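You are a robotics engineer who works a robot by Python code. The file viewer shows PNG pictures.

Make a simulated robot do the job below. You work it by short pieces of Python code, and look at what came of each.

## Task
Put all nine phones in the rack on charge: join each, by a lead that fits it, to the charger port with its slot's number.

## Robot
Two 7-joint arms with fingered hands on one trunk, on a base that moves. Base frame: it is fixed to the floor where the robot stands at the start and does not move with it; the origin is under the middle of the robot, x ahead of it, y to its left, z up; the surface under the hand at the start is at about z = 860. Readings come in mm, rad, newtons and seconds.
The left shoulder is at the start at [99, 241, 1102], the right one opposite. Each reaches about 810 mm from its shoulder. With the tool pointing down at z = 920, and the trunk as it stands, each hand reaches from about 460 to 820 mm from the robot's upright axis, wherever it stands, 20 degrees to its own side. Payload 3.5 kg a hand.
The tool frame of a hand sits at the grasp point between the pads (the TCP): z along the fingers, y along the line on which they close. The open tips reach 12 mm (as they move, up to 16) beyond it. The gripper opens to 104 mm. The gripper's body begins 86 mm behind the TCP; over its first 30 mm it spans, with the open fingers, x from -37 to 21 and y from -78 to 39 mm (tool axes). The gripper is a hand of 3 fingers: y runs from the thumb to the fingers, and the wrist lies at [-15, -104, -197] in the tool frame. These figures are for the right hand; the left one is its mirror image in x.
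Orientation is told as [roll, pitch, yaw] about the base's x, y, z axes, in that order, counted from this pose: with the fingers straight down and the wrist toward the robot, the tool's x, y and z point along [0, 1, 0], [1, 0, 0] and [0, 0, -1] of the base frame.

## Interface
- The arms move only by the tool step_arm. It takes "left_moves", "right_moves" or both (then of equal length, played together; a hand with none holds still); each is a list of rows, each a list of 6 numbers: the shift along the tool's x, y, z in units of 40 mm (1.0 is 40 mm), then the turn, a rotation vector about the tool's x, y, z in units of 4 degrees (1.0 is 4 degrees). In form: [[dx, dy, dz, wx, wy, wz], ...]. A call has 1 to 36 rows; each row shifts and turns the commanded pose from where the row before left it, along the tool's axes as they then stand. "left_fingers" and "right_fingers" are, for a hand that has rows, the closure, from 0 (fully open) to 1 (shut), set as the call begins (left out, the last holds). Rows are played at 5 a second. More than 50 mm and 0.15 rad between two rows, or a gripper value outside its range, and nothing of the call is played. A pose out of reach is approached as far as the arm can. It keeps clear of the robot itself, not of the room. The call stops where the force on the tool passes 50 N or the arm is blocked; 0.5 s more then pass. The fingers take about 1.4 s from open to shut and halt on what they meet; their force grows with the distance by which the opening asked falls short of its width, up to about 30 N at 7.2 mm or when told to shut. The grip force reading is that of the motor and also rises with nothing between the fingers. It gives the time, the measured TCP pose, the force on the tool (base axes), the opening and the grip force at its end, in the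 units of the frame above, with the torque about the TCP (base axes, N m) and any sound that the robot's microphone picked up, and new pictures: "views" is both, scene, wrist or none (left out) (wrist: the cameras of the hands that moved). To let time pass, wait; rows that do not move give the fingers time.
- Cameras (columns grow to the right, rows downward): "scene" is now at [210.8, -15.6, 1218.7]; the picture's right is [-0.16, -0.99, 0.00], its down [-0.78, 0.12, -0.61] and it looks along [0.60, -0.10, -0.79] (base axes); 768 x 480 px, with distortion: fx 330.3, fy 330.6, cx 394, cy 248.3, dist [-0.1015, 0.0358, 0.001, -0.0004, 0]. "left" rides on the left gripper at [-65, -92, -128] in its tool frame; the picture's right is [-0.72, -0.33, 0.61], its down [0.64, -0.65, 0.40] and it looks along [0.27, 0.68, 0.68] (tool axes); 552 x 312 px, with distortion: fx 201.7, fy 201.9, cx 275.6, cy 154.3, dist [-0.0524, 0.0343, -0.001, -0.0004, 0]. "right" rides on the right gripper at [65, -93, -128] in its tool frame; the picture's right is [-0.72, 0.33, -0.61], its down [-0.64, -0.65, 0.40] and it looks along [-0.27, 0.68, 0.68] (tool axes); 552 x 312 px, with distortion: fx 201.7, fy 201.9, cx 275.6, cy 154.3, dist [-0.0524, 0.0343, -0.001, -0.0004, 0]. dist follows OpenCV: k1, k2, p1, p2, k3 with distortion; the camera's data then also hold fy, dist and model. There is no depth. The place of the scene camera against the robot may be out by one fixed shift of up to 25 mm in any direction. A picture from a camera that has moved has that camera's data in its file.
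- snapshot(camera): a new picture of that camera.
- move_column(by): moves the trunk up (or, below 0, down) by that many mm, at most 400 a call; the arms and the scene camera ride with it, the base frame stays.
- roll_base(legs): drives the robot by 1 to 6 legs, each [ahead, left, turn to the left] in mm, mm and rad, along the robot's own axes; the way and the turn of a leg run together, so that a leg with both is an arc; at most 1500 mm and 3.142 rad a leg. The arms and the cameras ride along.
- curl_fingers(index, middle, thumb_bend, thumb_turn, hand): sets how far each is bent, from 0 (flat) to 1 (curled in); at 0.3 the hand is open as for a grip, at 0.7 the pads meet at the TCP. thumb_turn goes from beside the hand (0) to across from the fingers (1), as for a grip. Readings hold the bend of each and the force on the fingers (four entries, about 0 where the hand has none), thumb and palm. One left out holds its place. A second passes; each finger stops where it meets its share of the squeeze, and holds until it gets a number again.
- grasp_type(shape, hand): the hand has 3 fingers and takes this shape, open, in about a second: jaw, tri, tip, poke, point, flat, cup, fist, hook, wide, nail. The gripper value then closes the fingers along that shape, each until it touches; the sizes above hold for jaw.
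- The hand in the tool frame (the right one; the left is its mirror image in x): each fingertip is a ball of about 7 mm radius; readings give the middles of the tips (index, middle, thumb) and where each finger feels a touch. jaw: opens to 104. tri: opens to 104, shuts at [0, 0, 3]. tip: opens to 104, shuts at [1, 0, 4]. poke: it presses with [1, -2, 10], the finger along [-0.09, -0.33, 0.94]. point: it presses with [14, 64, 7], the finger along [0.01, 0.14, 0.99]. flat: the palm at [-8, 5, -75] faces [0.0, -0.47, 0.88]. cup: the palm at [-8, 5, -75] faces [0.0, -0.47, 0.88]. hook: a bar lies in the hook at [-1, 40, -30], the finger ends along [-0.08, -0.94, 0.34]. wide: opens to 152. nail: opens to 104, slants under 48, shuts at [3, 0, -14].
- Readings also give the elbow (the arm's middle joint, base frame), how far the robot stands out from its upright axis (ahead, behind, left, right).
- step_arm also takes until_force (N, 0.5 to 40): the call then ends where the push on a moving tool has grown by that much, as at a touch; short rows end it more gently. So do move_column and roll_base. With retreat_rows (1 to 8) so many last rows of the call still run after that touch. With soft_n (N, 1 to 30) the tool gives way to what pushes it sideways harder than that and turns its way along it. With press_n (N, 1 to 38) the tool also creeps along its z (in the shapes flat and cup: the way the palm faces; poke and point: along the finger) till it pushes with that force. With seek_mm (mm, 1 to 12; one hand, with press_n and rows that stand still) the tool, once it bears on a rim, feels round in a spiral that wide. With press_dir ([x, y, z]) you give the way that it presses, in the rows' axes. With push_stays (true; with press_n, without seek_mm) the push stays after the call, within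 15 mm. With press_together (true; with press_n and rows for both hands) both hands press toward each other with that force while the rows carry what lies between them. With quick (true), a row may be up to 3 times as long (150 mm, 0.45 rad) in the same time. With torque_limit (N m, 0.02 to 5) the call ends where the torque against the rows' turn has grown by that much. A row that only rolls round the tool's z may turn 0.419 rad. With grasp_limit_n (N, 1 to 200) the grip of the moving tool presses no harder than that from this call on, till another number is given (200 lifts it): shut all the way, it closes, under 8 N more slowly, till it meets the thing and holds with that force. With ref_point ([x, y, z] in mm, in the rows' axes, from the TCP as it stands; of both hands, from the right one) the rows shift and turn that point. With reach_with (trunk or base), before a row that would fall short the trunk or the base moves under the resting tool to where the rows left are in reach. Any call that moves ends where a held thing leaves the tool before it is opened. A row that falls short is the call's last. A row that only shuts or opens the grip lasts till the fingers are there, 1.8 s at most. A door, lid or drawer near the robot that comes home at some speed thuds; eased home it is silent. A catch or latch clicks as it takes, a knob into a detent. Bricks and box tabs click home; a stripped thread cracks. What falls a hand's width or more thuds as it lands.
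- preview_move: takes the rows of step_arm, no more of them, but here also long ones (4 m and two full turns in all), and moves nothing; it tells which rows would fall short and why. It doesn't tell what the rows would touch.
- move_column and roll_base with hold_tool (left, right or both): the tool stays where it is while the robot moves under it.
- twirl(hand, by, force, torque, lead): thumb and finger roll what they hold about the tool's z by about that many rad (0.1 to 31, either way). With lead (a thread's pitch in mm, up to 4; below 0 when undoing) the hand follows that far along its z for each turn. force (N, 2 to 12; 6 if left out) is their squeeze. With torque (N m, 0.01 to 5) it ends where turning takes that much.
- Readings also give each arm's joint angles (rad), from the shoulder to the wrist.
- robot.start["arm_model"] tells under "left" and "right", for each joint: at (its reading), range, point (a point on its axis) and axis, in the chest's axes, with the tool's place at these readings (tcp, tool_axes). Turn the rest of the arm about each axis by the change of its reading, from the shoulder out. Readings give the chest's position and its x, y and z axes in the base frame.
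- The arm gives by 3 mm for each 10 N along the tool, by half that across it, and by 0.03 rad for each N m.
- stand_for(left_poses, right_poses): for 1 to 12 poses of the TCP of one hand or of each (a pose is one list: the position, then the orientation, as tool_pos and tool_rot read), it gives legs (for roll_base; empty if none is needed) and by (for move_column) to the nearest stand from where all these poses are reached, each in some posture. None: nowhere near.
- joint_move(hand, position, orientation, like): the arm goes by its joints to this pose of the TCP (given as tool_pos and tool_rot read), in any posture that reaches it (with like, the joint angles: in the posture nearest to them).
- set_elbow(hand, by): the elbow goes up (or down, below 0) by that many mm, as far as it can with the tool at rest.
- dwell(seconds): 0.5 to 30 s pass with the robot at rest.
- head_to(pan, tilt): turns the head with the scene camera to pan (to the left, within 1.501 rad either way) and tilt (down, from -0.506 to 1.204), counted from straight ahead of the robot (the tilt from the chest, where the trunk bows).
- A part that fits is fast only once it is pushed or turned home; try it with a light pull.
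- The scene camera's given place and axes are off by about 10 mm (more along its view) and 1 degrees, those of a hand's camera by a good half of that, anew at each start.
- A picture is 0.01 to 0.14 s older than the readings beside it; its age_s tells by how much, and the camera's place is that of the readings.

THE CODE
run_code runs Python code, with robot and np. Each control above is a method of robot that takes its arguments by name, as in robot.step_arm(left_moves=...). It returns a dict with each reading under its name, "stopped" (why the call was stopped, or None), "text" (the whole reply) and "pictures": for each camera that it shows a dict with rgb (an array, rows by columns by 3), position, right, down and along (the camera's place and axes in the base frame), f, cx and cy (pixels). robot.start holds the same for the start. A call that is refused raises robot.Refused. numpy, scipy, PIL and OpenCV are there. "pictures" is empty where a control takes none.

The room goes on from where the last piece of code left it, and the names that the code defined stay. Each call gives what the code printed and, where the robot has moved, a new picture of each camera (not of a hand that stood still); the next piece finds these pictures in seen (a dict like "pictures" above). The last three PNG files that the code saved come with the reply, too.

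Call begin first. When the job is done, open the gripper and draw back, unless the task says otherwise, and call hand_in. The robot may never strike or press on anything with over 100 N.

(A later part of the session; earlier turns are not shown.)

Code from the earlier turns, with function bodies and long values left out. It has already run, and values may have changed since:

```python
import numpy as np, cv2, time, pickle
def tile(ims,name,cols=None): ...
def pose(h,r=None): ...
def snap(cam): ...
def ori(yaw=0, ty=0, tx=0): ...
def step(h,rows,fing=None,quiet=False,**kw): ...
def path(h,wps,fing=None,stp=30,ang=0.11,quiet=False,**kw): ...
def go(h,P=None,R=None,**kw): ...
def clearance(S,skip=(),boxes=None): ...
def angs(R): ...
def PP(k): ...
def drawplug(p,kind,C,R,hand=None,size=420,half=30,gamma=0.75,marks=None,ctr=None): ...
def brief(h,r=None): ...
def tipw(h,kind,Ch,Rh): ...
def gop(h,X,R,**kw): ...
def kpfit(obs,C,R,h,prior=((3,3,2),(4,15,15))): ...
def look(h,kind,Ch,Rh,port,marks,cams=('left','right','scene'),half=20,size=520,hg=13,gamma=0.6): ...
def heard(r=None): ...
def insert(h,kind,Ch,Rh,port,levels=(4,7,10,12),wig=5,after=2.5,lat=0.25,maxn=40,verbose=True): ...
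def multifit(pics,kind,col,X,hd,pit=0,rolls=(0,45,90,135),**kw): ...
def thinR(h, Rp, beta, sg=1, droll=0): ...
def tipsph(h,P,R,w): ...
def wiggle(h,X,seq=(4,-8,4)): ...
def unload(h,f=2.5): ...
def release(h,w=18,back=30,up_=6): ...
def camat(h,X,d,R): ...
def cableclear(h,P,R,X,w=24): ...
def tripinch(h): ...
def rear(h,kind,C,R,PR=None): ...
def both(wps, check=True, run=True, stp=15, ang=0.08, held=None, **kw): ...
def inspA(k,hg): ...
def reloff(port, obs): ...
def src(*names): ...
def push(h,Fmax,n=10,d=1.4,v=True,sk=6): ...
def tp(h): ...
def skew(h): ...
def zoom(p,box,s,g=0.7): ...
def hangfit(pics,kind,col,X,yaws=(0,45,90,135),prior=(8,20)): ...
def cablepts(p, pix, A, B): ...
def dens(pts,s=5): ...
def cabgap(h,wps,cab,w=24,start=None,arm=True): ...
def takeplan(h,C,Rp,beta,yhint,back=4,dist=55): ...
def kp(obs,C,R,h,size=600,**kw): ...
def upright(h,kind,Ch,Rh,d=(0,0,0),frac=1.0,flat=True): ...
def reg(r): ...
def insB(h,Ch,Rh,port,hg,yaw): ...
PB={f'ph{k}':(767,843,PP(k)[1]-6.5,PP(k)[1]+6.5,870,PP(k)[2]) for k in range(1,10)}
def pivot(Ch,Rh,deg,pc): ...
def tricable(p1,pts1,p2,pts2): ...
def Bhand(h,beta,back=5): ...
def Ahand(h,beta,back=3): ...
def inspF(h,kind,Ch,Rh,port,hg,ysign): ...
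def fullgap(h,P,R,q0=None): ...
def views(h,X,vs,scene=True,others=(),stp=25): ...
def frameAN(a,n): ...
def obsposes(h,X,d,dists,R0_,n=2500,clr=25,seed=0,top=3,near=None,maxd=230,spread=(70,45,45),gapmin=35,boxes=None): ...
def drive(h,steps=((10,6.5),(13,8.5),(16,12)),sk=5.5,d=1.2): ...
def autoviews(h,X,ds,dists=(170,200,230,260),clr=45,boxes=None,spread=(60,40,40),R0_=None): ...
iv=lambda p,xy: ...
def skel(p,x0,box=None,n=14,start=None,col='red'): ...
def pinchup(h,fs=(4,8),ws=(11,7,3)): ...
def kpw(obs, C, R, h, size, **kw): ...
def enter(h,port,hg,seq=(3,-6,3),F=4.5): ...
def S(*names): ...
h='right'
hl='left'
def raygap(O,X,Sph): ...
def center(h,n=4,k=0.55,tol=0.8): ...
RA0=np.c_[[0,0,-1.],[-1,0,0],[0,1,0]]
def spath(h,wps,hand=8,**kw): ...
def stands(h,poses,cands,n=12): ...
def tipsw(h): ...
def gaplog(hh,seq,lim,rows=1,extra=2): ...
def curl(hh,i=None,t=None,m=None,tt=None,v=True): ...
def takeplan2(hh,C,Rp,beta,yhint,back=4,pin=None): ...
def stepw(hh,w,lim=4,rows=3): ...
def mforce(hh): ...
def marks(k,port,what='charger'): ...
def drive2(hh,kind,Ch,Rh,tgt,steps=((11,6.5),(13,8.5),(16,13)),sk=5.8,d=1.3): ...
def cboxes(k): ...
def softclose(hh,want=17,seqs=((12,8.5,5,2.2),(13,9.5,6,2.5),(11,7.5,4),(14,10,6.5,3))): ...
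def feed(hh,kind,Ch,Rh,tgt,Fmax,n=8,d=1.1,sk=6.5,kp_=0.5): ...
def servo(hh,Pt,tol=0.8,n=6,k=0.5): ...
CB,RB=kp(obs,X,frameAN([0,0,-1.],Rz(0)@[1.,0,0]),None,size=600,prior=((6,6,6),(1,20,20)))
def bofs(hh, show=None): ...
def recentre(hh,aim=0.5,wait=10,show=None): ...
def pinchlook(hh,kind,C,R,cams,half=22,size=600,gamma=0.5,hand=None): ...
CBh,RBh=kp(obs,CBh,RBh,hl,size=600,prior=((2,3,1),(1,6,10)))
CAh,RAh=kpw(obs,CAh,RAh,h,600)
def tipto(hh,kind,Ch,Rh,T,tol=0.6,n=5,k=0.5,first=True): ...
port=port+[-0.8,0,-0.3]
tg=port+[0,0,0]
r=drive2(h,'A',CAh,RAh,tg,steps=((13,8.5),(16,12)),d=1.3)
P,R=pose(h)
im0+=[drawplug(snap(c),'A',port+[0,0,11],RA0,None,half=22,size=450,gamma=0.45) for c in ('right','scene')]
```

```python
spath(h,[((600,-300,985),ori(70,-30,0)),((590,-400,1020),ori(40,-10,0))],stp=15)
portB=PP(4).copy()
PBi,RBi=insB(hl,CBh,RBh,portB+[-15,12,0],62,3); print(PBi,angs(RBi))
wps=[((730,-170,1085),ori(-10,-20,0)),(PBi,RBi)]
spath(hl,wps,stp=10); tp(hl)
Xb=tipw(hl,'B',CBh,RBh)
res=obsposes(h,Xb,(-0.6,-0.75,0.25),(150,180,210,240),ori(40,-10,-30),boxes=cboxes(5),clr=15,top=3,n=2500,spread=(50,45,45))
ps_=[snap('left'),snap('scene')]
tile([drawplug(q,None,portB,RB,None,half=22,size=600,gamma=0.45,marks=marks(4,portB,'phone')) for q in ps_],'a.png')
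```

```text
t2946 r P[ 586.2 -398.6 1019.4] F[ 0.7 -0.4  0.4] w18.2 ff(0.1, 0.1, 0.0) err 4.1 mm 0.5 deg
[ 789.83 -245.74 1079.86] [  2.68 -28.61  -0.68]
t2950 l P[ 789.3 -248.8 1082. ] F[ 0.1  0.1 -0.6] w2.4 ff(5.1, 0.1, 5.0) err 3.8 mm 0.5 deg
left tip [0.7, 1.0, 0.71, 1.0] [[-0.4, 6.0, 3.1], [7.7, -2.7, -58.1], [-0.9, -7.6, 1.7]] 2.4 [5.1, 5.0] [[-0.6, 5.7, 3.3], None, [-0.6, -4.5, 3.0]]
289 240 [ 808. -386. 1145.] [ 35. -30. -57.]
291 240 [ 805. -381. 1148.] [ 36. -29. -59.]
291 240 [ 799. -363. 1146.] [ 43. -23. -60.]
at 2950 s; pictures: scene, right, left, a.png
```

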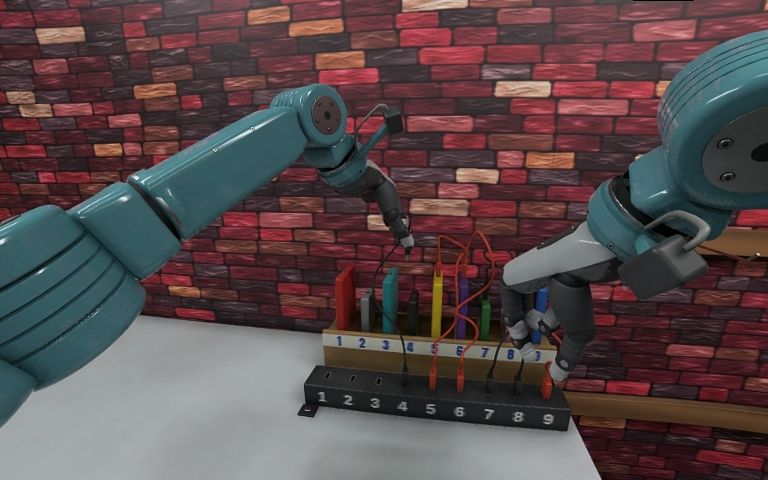

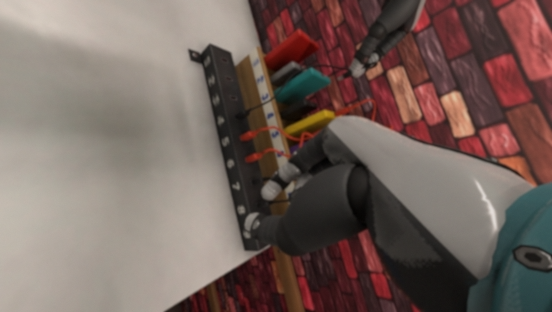

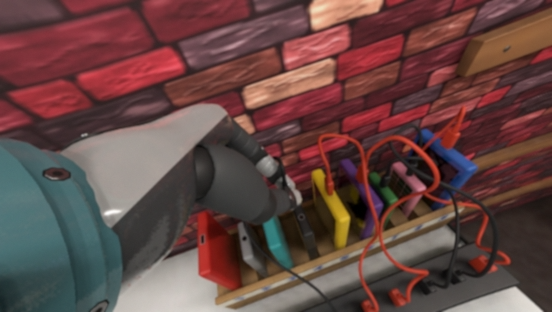

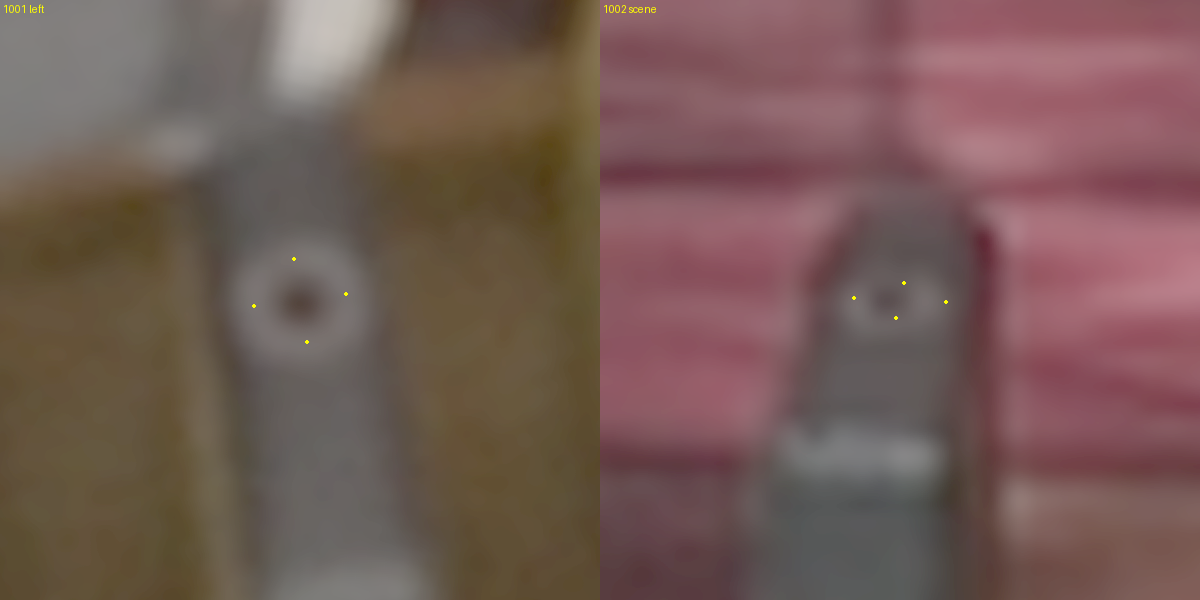

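```python
ps_=[snap('left'),snap('scene'),snap('right')]
tile([drawplug(q,None,Xb+[-10,15,10],RB,None,half=70,size=640,gamma=0.45) for q in ps_],'a.png')
```

```text
at 2950 s; pictures: a.png
```

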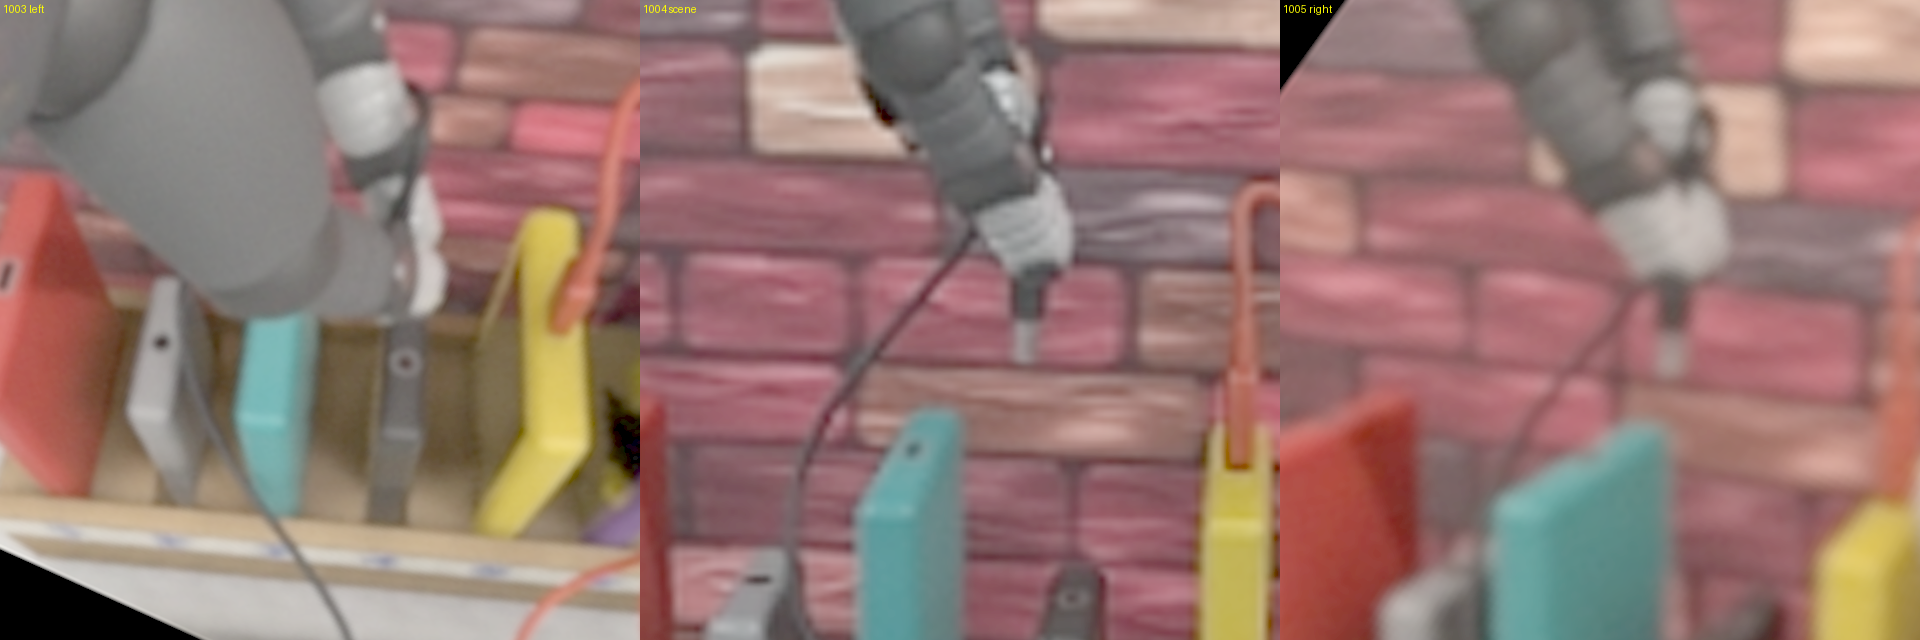

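```python
P,R=pose(hl)
spath(hl,[((775,-215,1110),ori(0,-25,0)),((735,-165,1130),ori(-10,-20,0))],stp=7,until_force=3); tp(hl)
spath(hl,[((690,-150,1130),ori(-20,-15,0))],stp=7,until_force=3); reg(robot.dwell(seconds=1.5)); tp(hl)
ps_=[snap('left'),snap('scene'),snap('right')]
tile([drawplug(q,None,np.array([715,-195,1050.]),RB,None,half=130,size=640,gamma=0.45) for q in ps_],'a.png')
```

```text
t2954 l P[ 733.8 -161.7 1128.4] F[-0.8 -1.3 -0.1] w2.4 ff(5.0, 0.0, 5.0) err 3.9 mm 0.4 deg
left tip [0.7, 1.0, 0.71, 1.0] [[-0.4, 6.0, 3.1], [7.7, -2.7, -58.1], [-0.9, -7.6, 1.7]] 2.4 [5.0, 5.0] [[-1.4, 5.1, 3.2], None, [-1.3, -3.8, 3.0]]
t2957 l P[ 689.5 -151.  1129.6] F[ 0.6  0.1 -0.2] w2.4 ff(5.0, 0.0, 5.0) err 1.2 mm 0.5 deg
left tip [0.7, 1.0, 0.71, 1.0] [[-0.4, 6.0, 3.1], [7.7, -2.7, -58.1], [-0.9, -7.6, 1.7]] 2.4 [5.0, 5.0] [[-1.5, 5.1, 2.6], None, [-0.8, -4.5, 2.6]]
at 2959 s; pictures: scene, left, a.png
```

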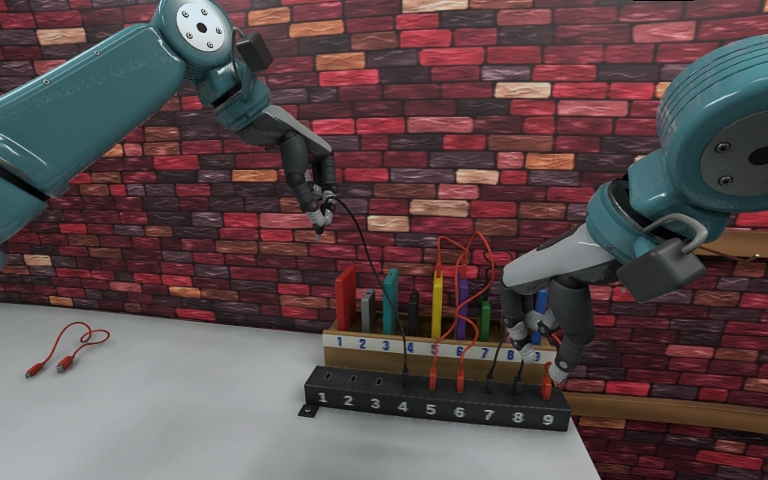

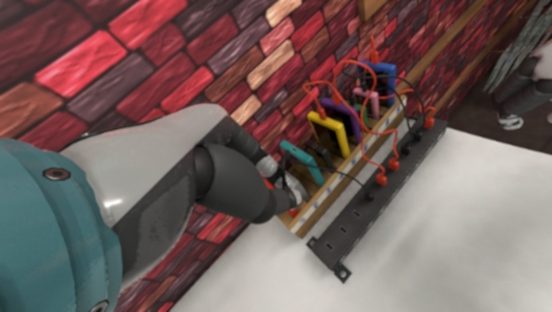

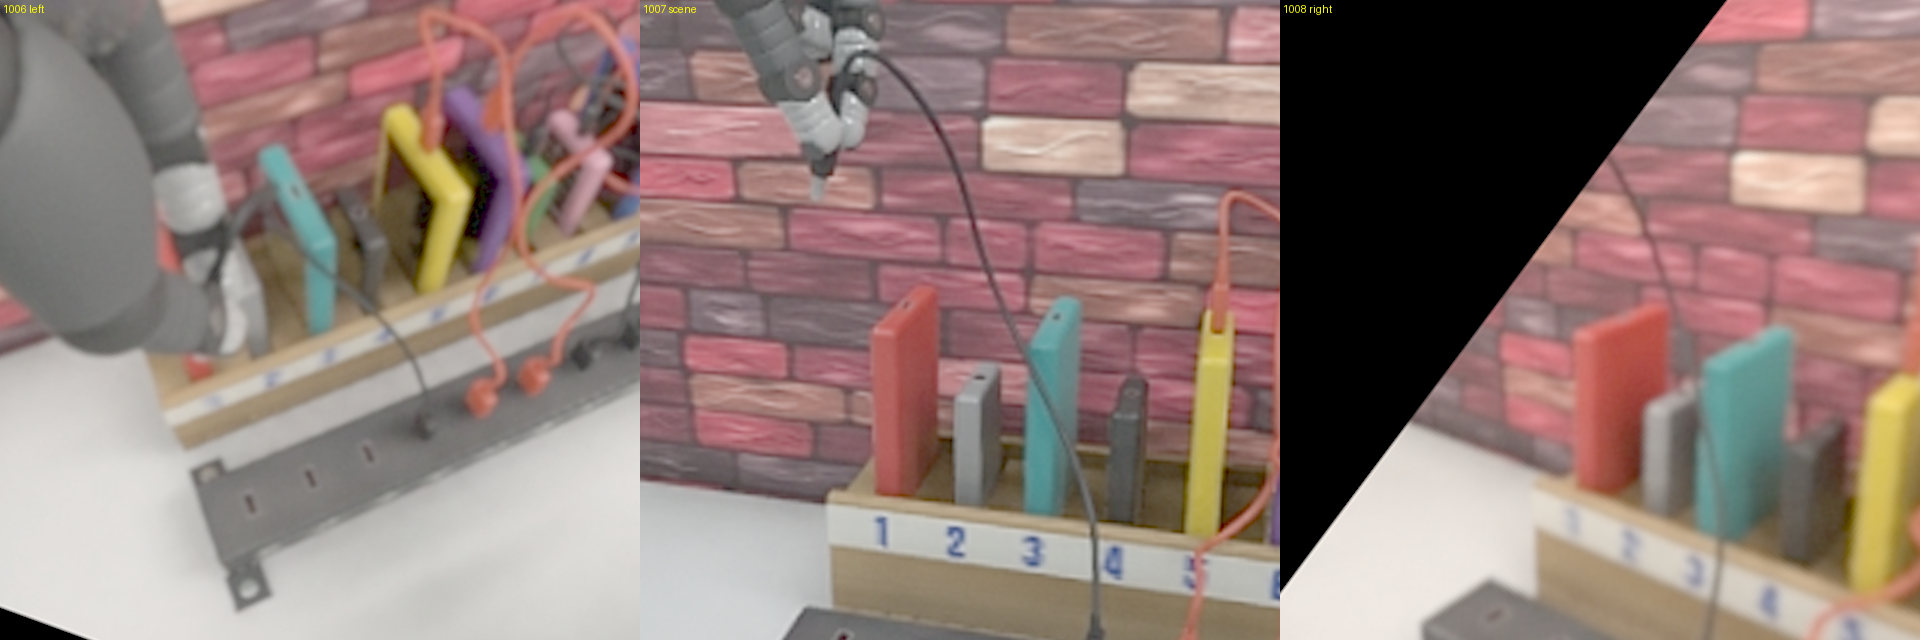

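```python
for yw in (10,3,-10,-20,-30):
    Pi,Ri=insB(hl,CBh,RBh,PP(4),-9.5,yw); Sp=tipsph(hl,Pi,Ri,5)
    print(yw,[(n,clearance(Sp,boxes={n:b})[0::2]) for n,b in PB.items() if clearance(Sp,boxes={n:b})[0]<25])
spath(h,[((590,-430,1060),ori(45,-15,-20))],stp=15)
spath(hl,[((670,-200,1150),ori(-20,-20,0)),((675,-255,1155),ori(-20,-25,0))],stp=7,until_force=3); reg(robot.dwell(seconds=1)); tp(hl)
def cabview(X=(740,-255,1050),half=130):
    ps=[snap('left'),snap('scene'),snap('right')]
    tile([drawplug(q,None,np.array(X,float),RB,None,half=half,size=640,gamma=0.45) for q in ps],'a.png'); return ps
ps_=cabview()
```

```text
10 [('ph3', (4.3, 40)), ('ph4', (7.6, 47)), ('ph5', (19.7, 47))]
3 [('ph3', (4.3, 40)), ('ph4', (7.6, 47)), ('ph5', (20.8, 47))]
-10 [('ph3', (7.0, 42)), ('ph4', (7.6, 47)), ('ph5', (21.7, 46))]
-20 [('ph3', (4.3, 35)), ('ph4', (7.6, 47)), ('ph5', (19.7, 28))]
-30 [('ph3', (2.0, 35)), ('ph4', (7.6, 47)), ('ph5', (16.7, 28))]
t2960 r P[ 590.5 -429.  1060.5] F[ 0.7 -0.4 -0.5] w18.2 ff(0.0, 0.0, 0.0) err 1.2 mm 0.4 deg
t2965 l P[ 675.3 -255.7 1157.5] F[ 0.4 -1.1 -0.6] w2.4 ff(5.0, 0.0, 5.0) err 2.6 mm 0.4 deg
left tip [0.7, 1.0, 0.71, 1.0] [[-0.4, 6.0, 3.1], [7.7, -2.7, -58.1], [-0.9, -7.6, 1.7]] 2.4 [5.1, 5.0] [[-0.7, 4.8, 2.9], None, [-1.5, -4.9, 3.2]]
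at 2966 s; pictures: scene, right, left, a.png
```

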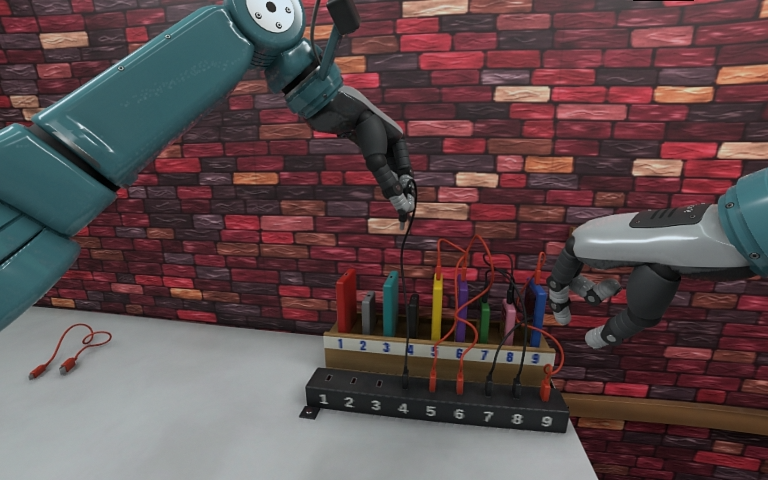

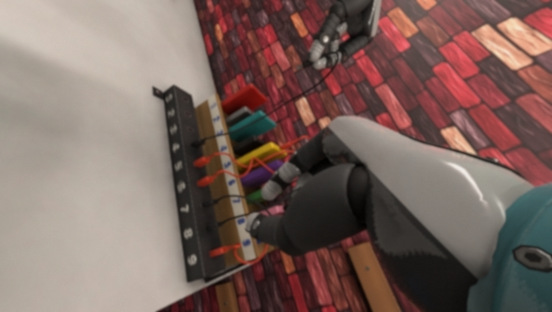

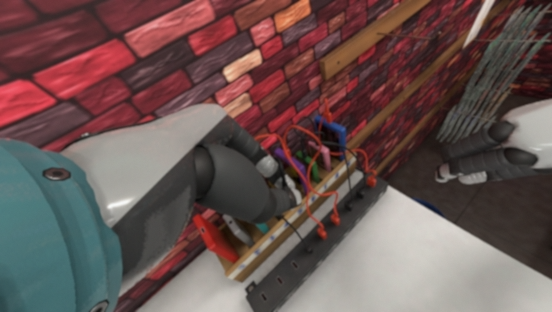

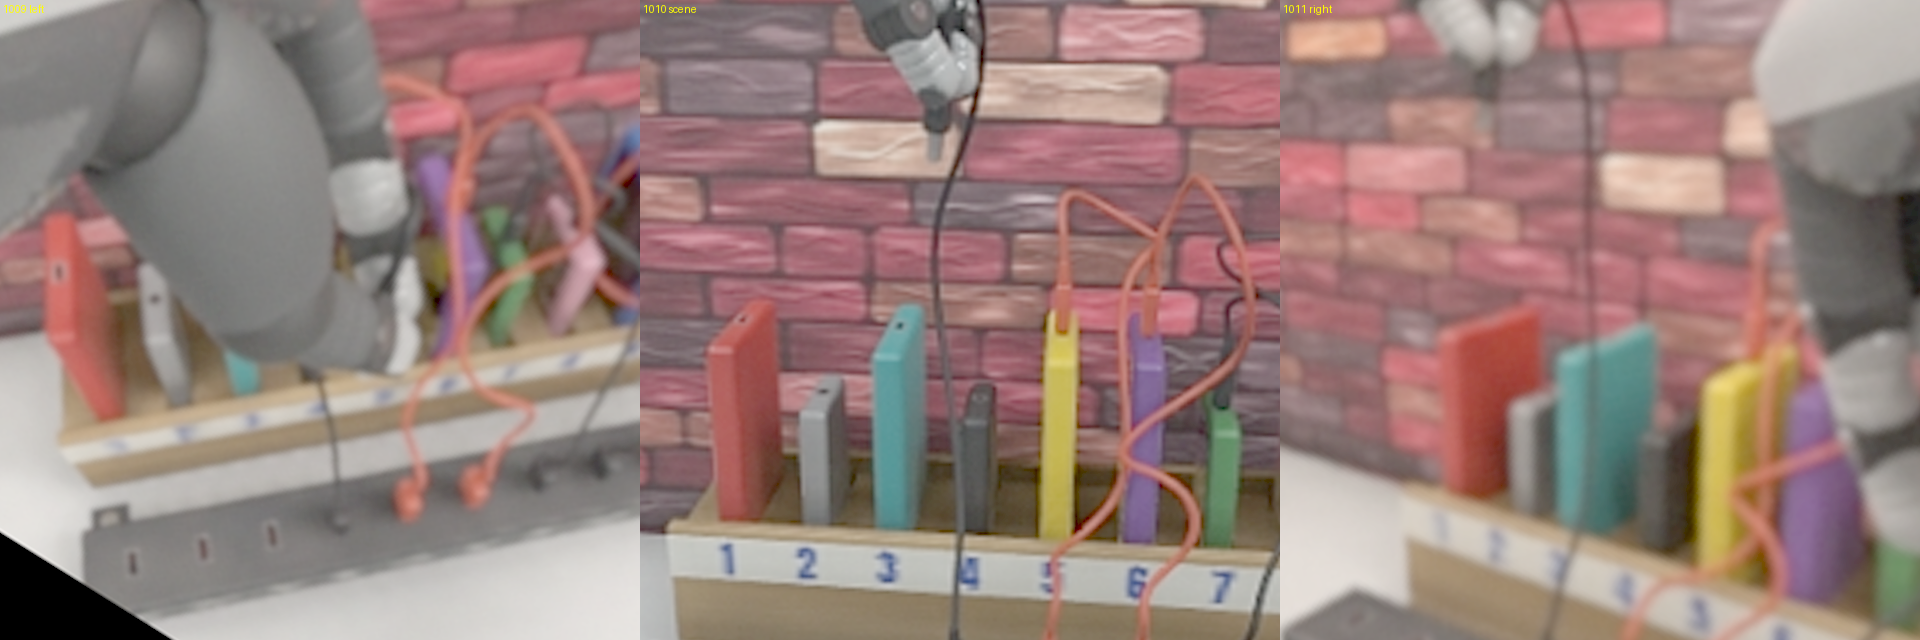

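```python
spath(hl,[((690,-290,1145),ori(-12,-27,0)),((725,-292,1110),ori(-10,-28,0))],stp=6,until_force=3); reg(robot.dwell(seconds=1)); tp(hl)
ps_=cabview((760,-255,1030),110)
```

```text
t2970 l P[ 724.7 -290.9 1107.1] F[ 0.1 -0.9  0.6] w2.4 ff(5.0, 0.1, 4.9) err 3.1 mm 0.3 deg
left tip [0.7, 1.0, 0.71, 1.0] [[-0.4, 6.0, 3.1], [7.7, -2.7, -58.1], [-0.9, -7.6, 1.7]] 2.4 [4.9, 5.0] [[-0.7, 5.1, 2.4], None, [-0.9, -4.2, 3.7]]
at 2971 s; pictures: scene, left, a.png
```

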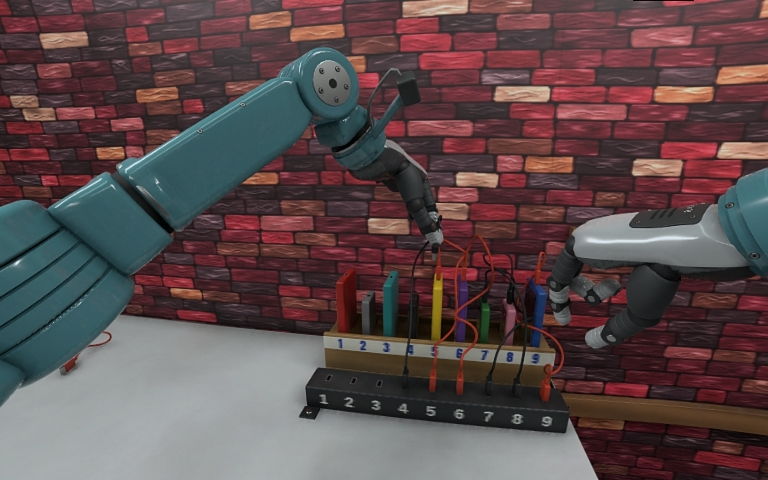

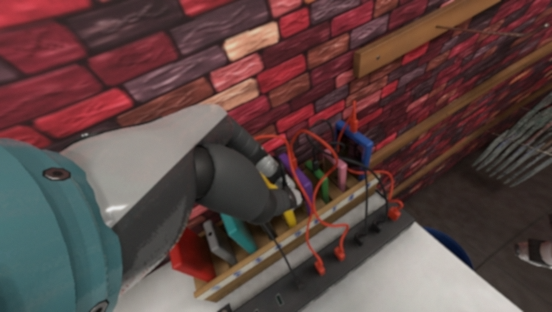

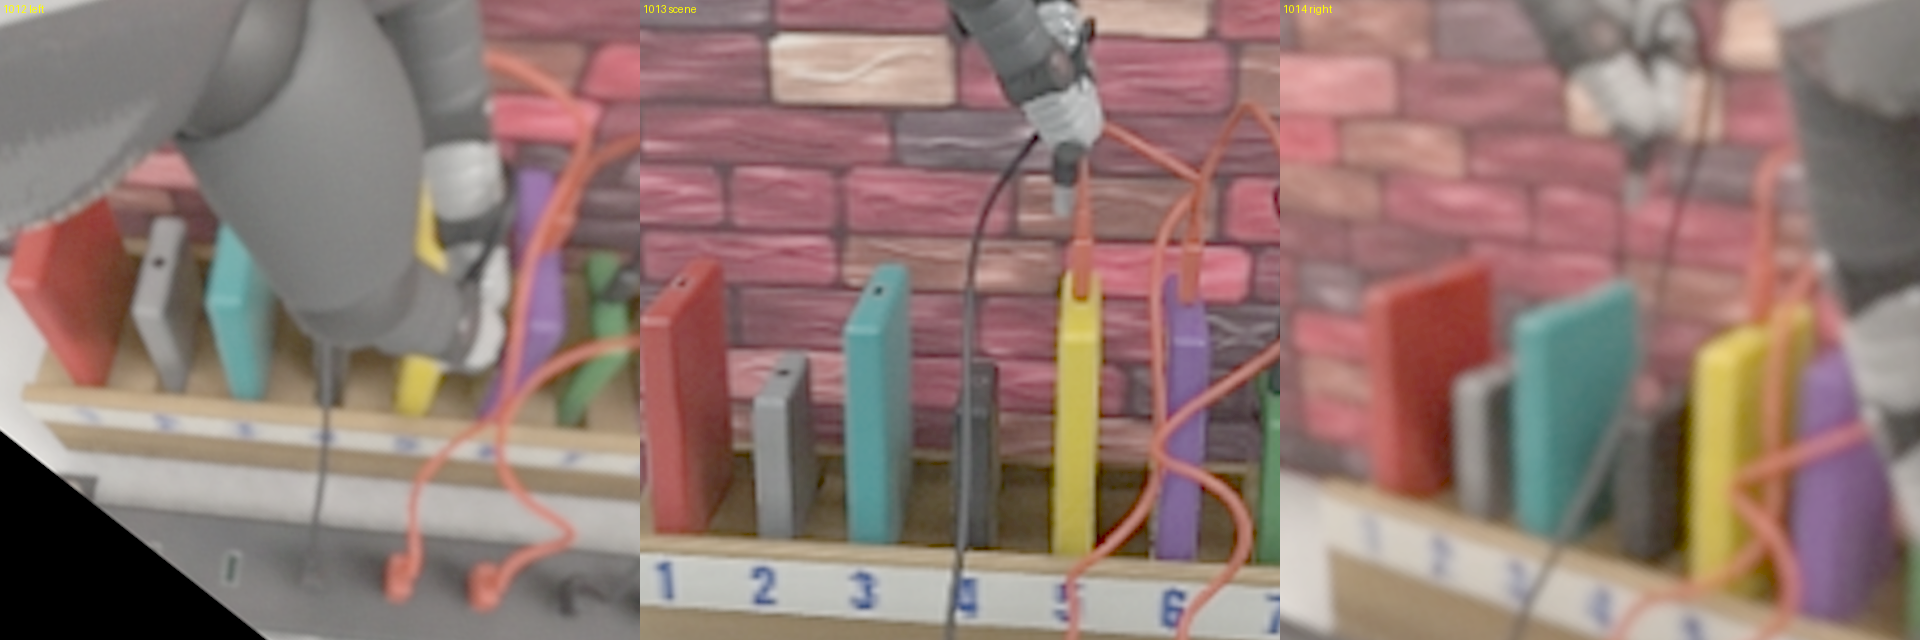

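```python
spath(hl,[((715,-318,1112),ori(-10,-28,0)),((725,-315,1092),ori(-10,-28,0))],stp=5,until_force=3); reg(robot.dwell(seconds=1)); tp(hl)
ps_=cabview((760,-265,1020),100)
```

```text
t2974 l P[ 725.  -316.5 1094. ] F[-0.3  0.  -0.5] w2.4 ff(5.0, 0.0, 5.1) err 2.5 mm 0.3 deg
left tip [0.7, 1.0, 0.71, 1.0] [[-0.4, 6.0, 3.1], [7.7, -2.7, -58.1], [-0.9, -7.6, 1.7]] 2.4 [5.1, 5.0] [[-1.1, 5.4, 3.3], None, [-0.6, -4.6, 3.3]]
at 2975 s; pictures: scene, left, a.png
```

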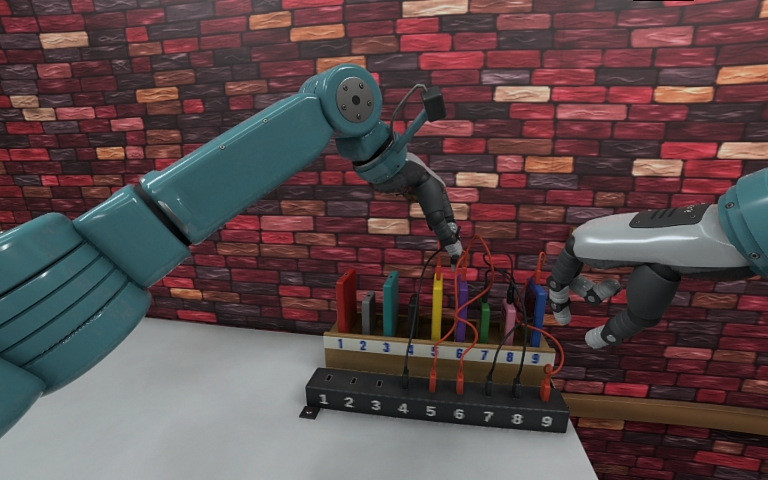

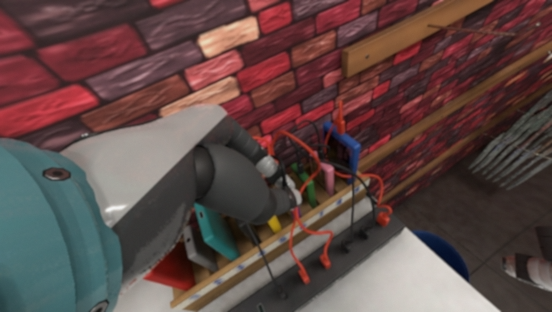

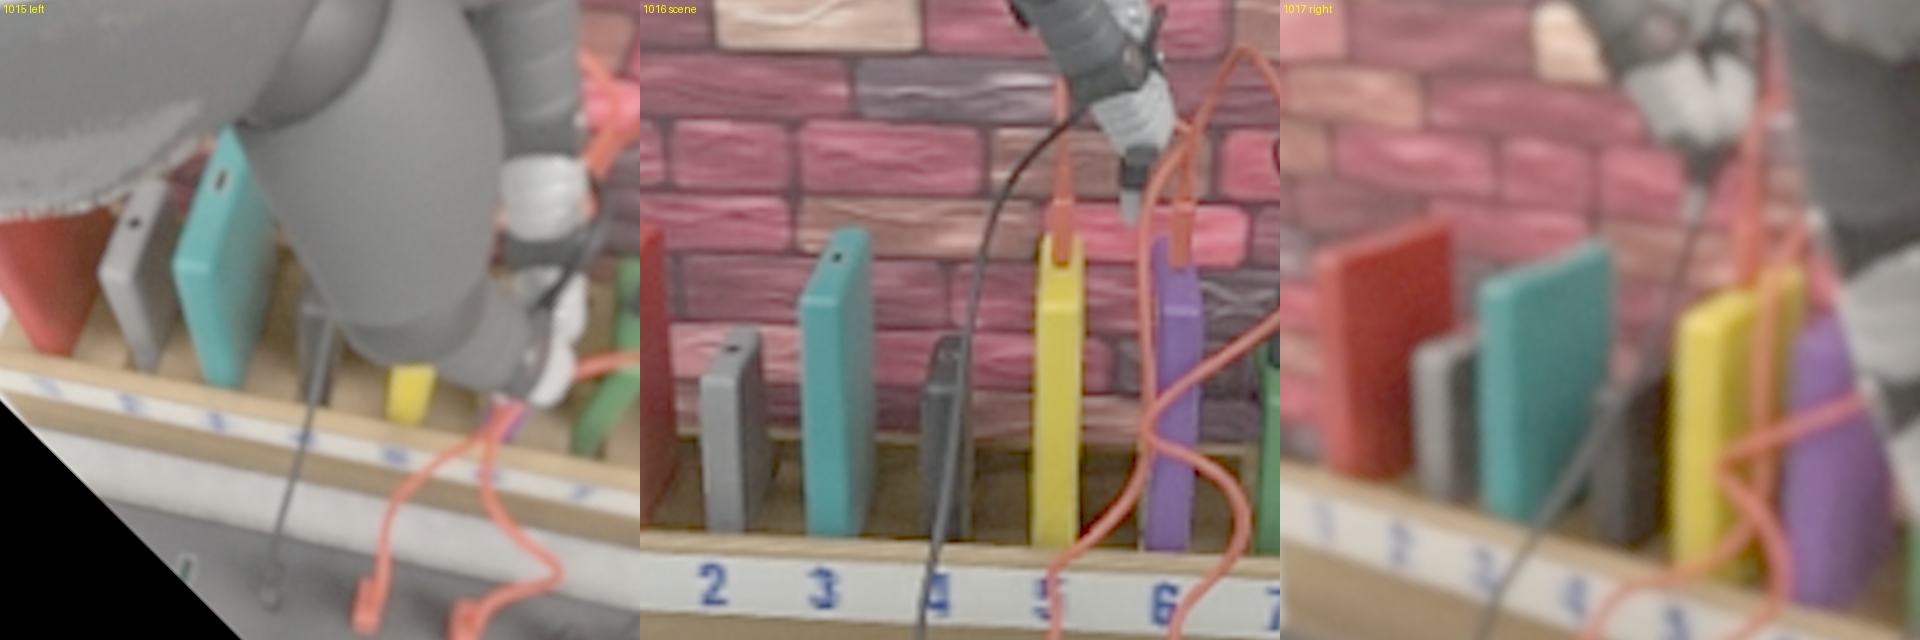

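```python
spath(hl,[((725,-282,1092),ori(-10,-28,0)),((750,-274,1075),ori(-10,-28,0))],stp=5,until_force=3); reg(robot.dwell(seconds=1)); tp(hl)
ps_=cabview((775,-255,1020),85)
```

```text
t2979 l P[ 750.4 -272.9 1075.3] F[-0.7 -0.2 -1. ] w2.4 ff(5.0, 0.0, 5.0) err 1.2 mm 0.2 deg
left tip [0.7, 1.0, 0.71, 1.0] [[-0.4, 6.0, 3.1], [7.7, -2.7, -58.1], [-0.9, -7.6, 1.7]] 2.4 [5.1, 5.0] [[-1.1, 4.9, 3.0], None, [-1.6, -5.2, 3.7]]
at 2980 s; pictures: scene, left, a.png
```

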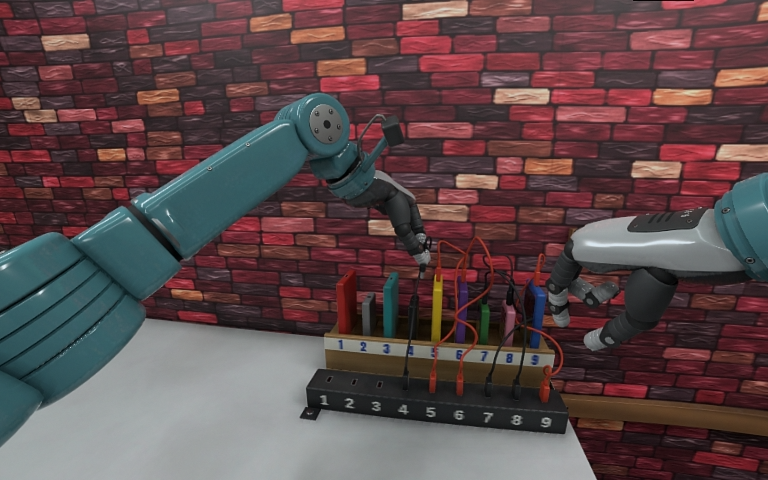

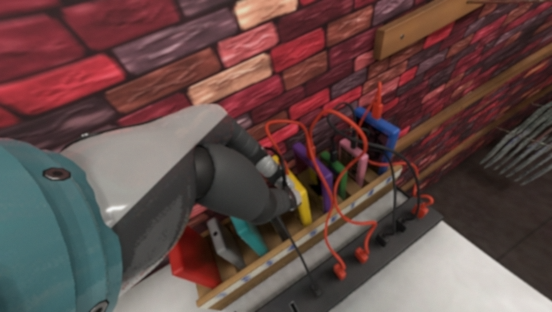

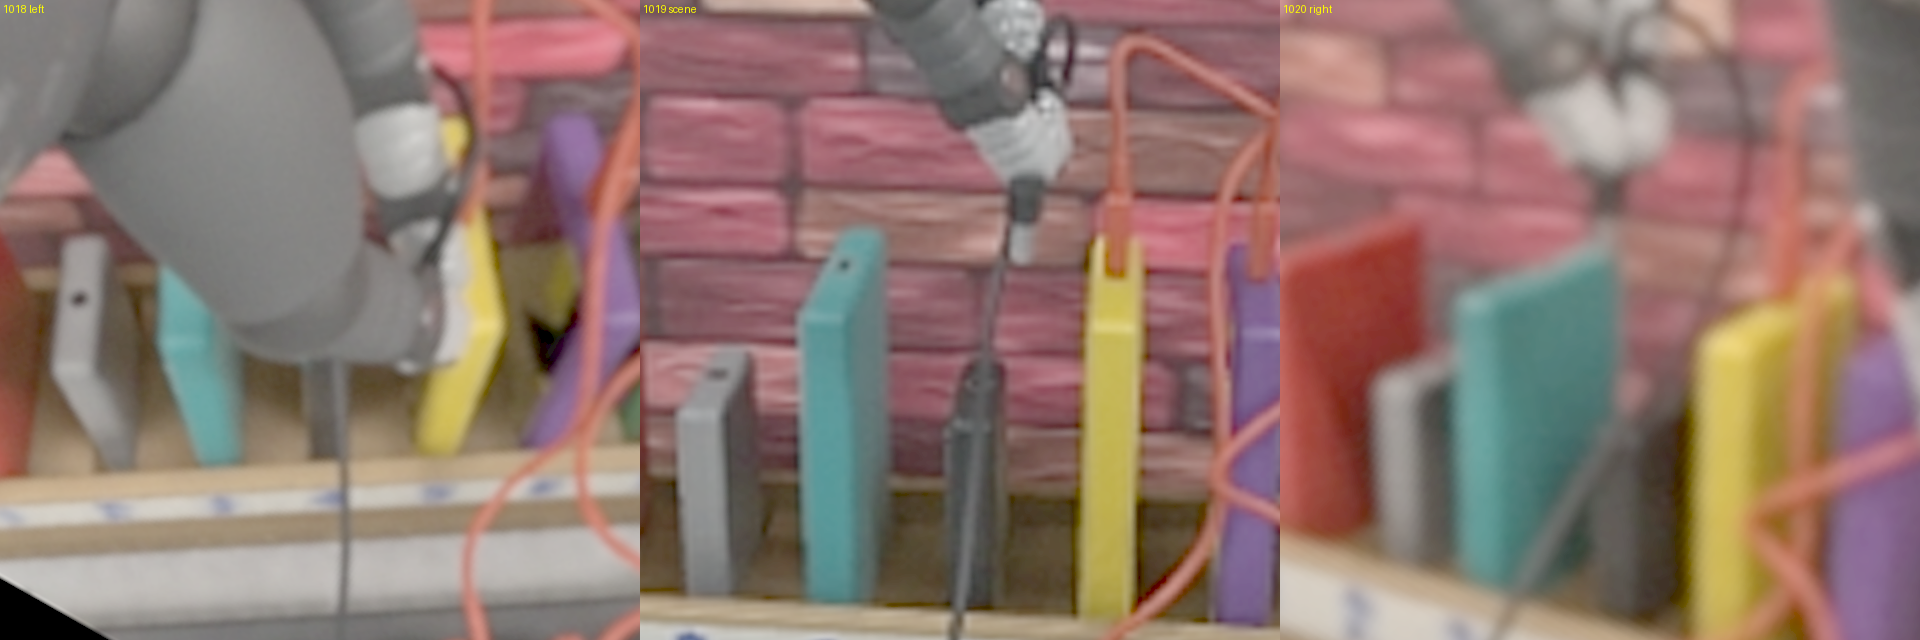

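```python
spath(hl,[((752,-250,1082),ori(-10,-28,0)),((755,-236,1080),ori(-10,-28,0))],stp=4,until_force=3); reg(robot.dwell(seconds=1)); tp(hl)
ps_=cabview((780,-250,1020),85)
```

```text
t2982 l P[ 753.7 -237.1 1080.1] F[-0.2  1.1 -0.5] w2.4 ff(5.1, 0.0, 4.9) err 1.7 mm 0.2 deg
left tip [0.7, 1.0, 0.71, 1.0] [[-0.4, 6.0, 3.1], [7.7, -2.7, -58.1], [-0.9, -7.6, 1.7]] 2.4 [5.0, 4.9] [[-1.4, 4.2, 3.3], None, [-0.3, -3.8, 3.3]]
at 2983 s; pictures: scene, left, a.png
```

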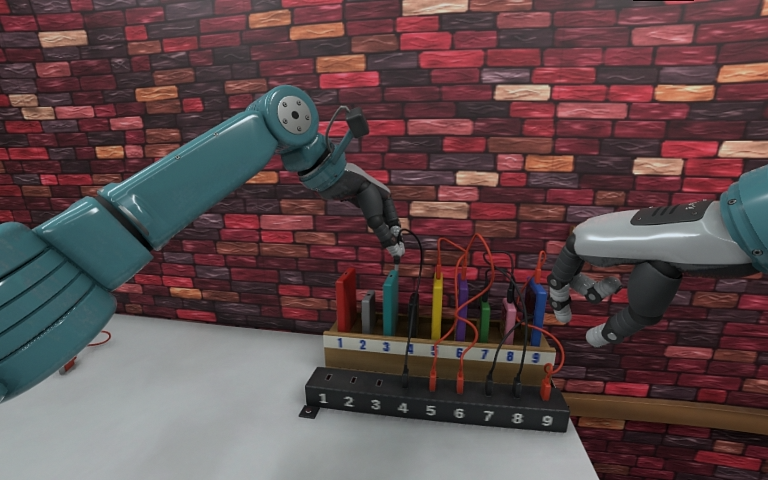

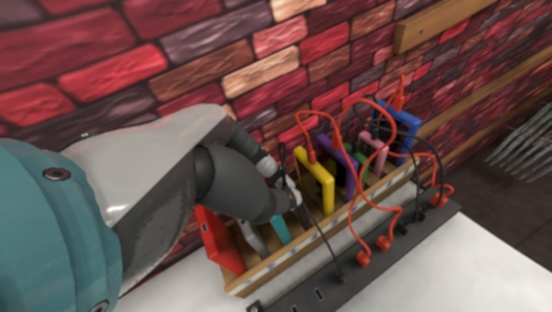

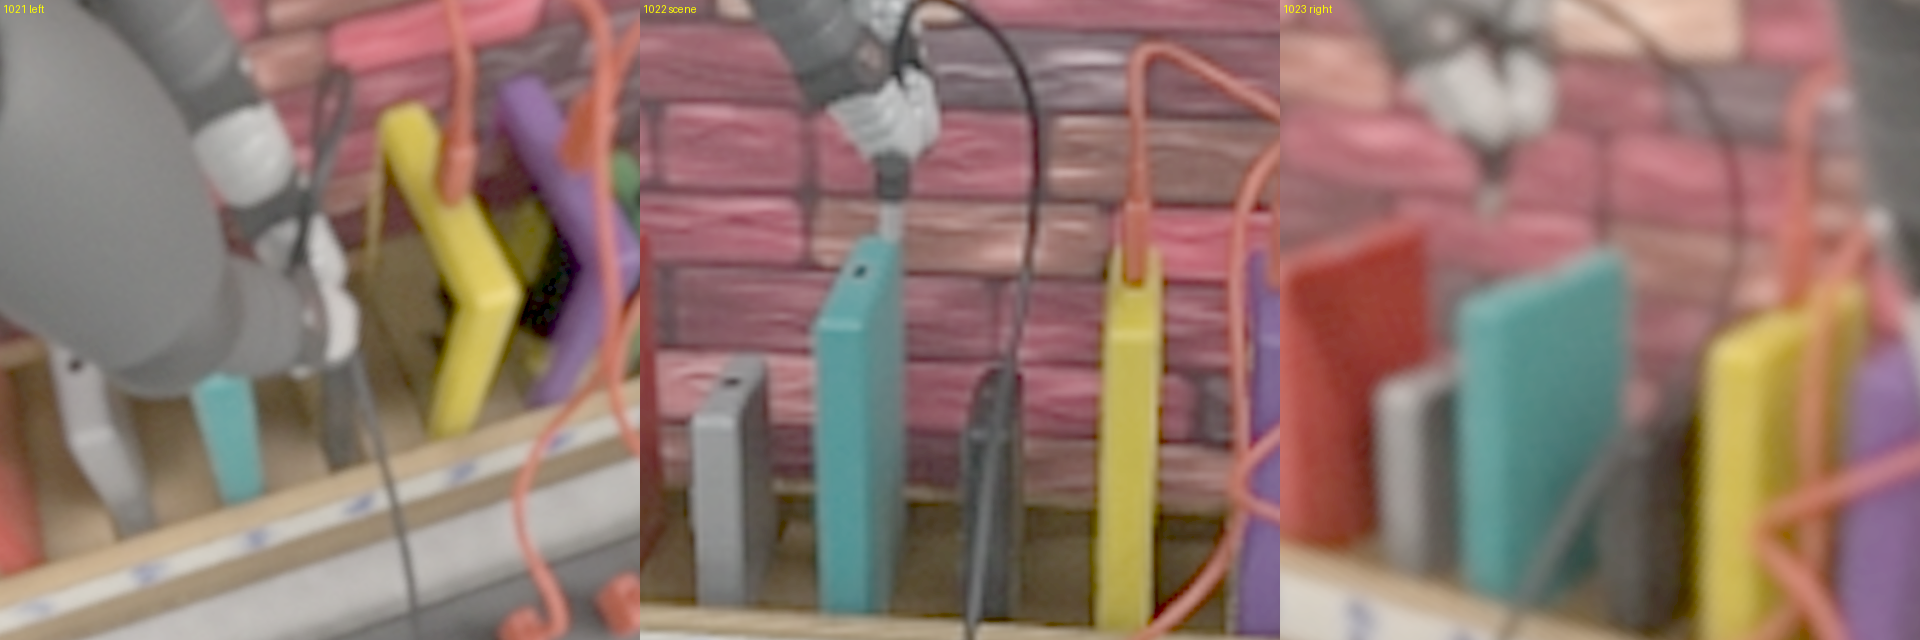

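```python
port=PP(4)+[0,0.4,0]
Pi,Ri=insB(hl,CBh,RBh,port,25,-8); print(Pi,angs(Ri))
wps=[((775,-243,1066),Ri),((792,-250,1052),Ri)]
for P_,R_ in wps+[(Pi,Ri)]: print(clearance(tipsph(hl,np.array(P_,float),R_,5),boxes=PB))
path(hl,wps,stp=4,until_force=2.5); reg(robot.dwell(seconds=1)); tp(hl)
ps_=cabview((795,-255,1015),70)
```

```text
[ 804.88 -257.35 1042.86] [ -8.32 -28.61  -0.68]
(33.7, 'ph3', 47)
(25.6, 'ph3', 47)
(25.9, 'ph3', 47)
t2986 l P[ 791.2 -248.8 1051. ] F[ 0.9 -0.   1. ] w2.4 ff(5.0, 0.0, 5.0) err 1.8 mm 0.3 deg
left tip [0.7, 1.0, 0.71, 1.0] [[-0.4, 6.0, 3.1], [7.7, -2.7, -58.1], [-0.9, -7.6, 1.7]] 2.4 [5.0, 4.9] [[-0.6, 4.5, 2.9], None, [-1.1, -3.8, 3.0]]
at 2987 s; pictures: scene, left, a.png
```

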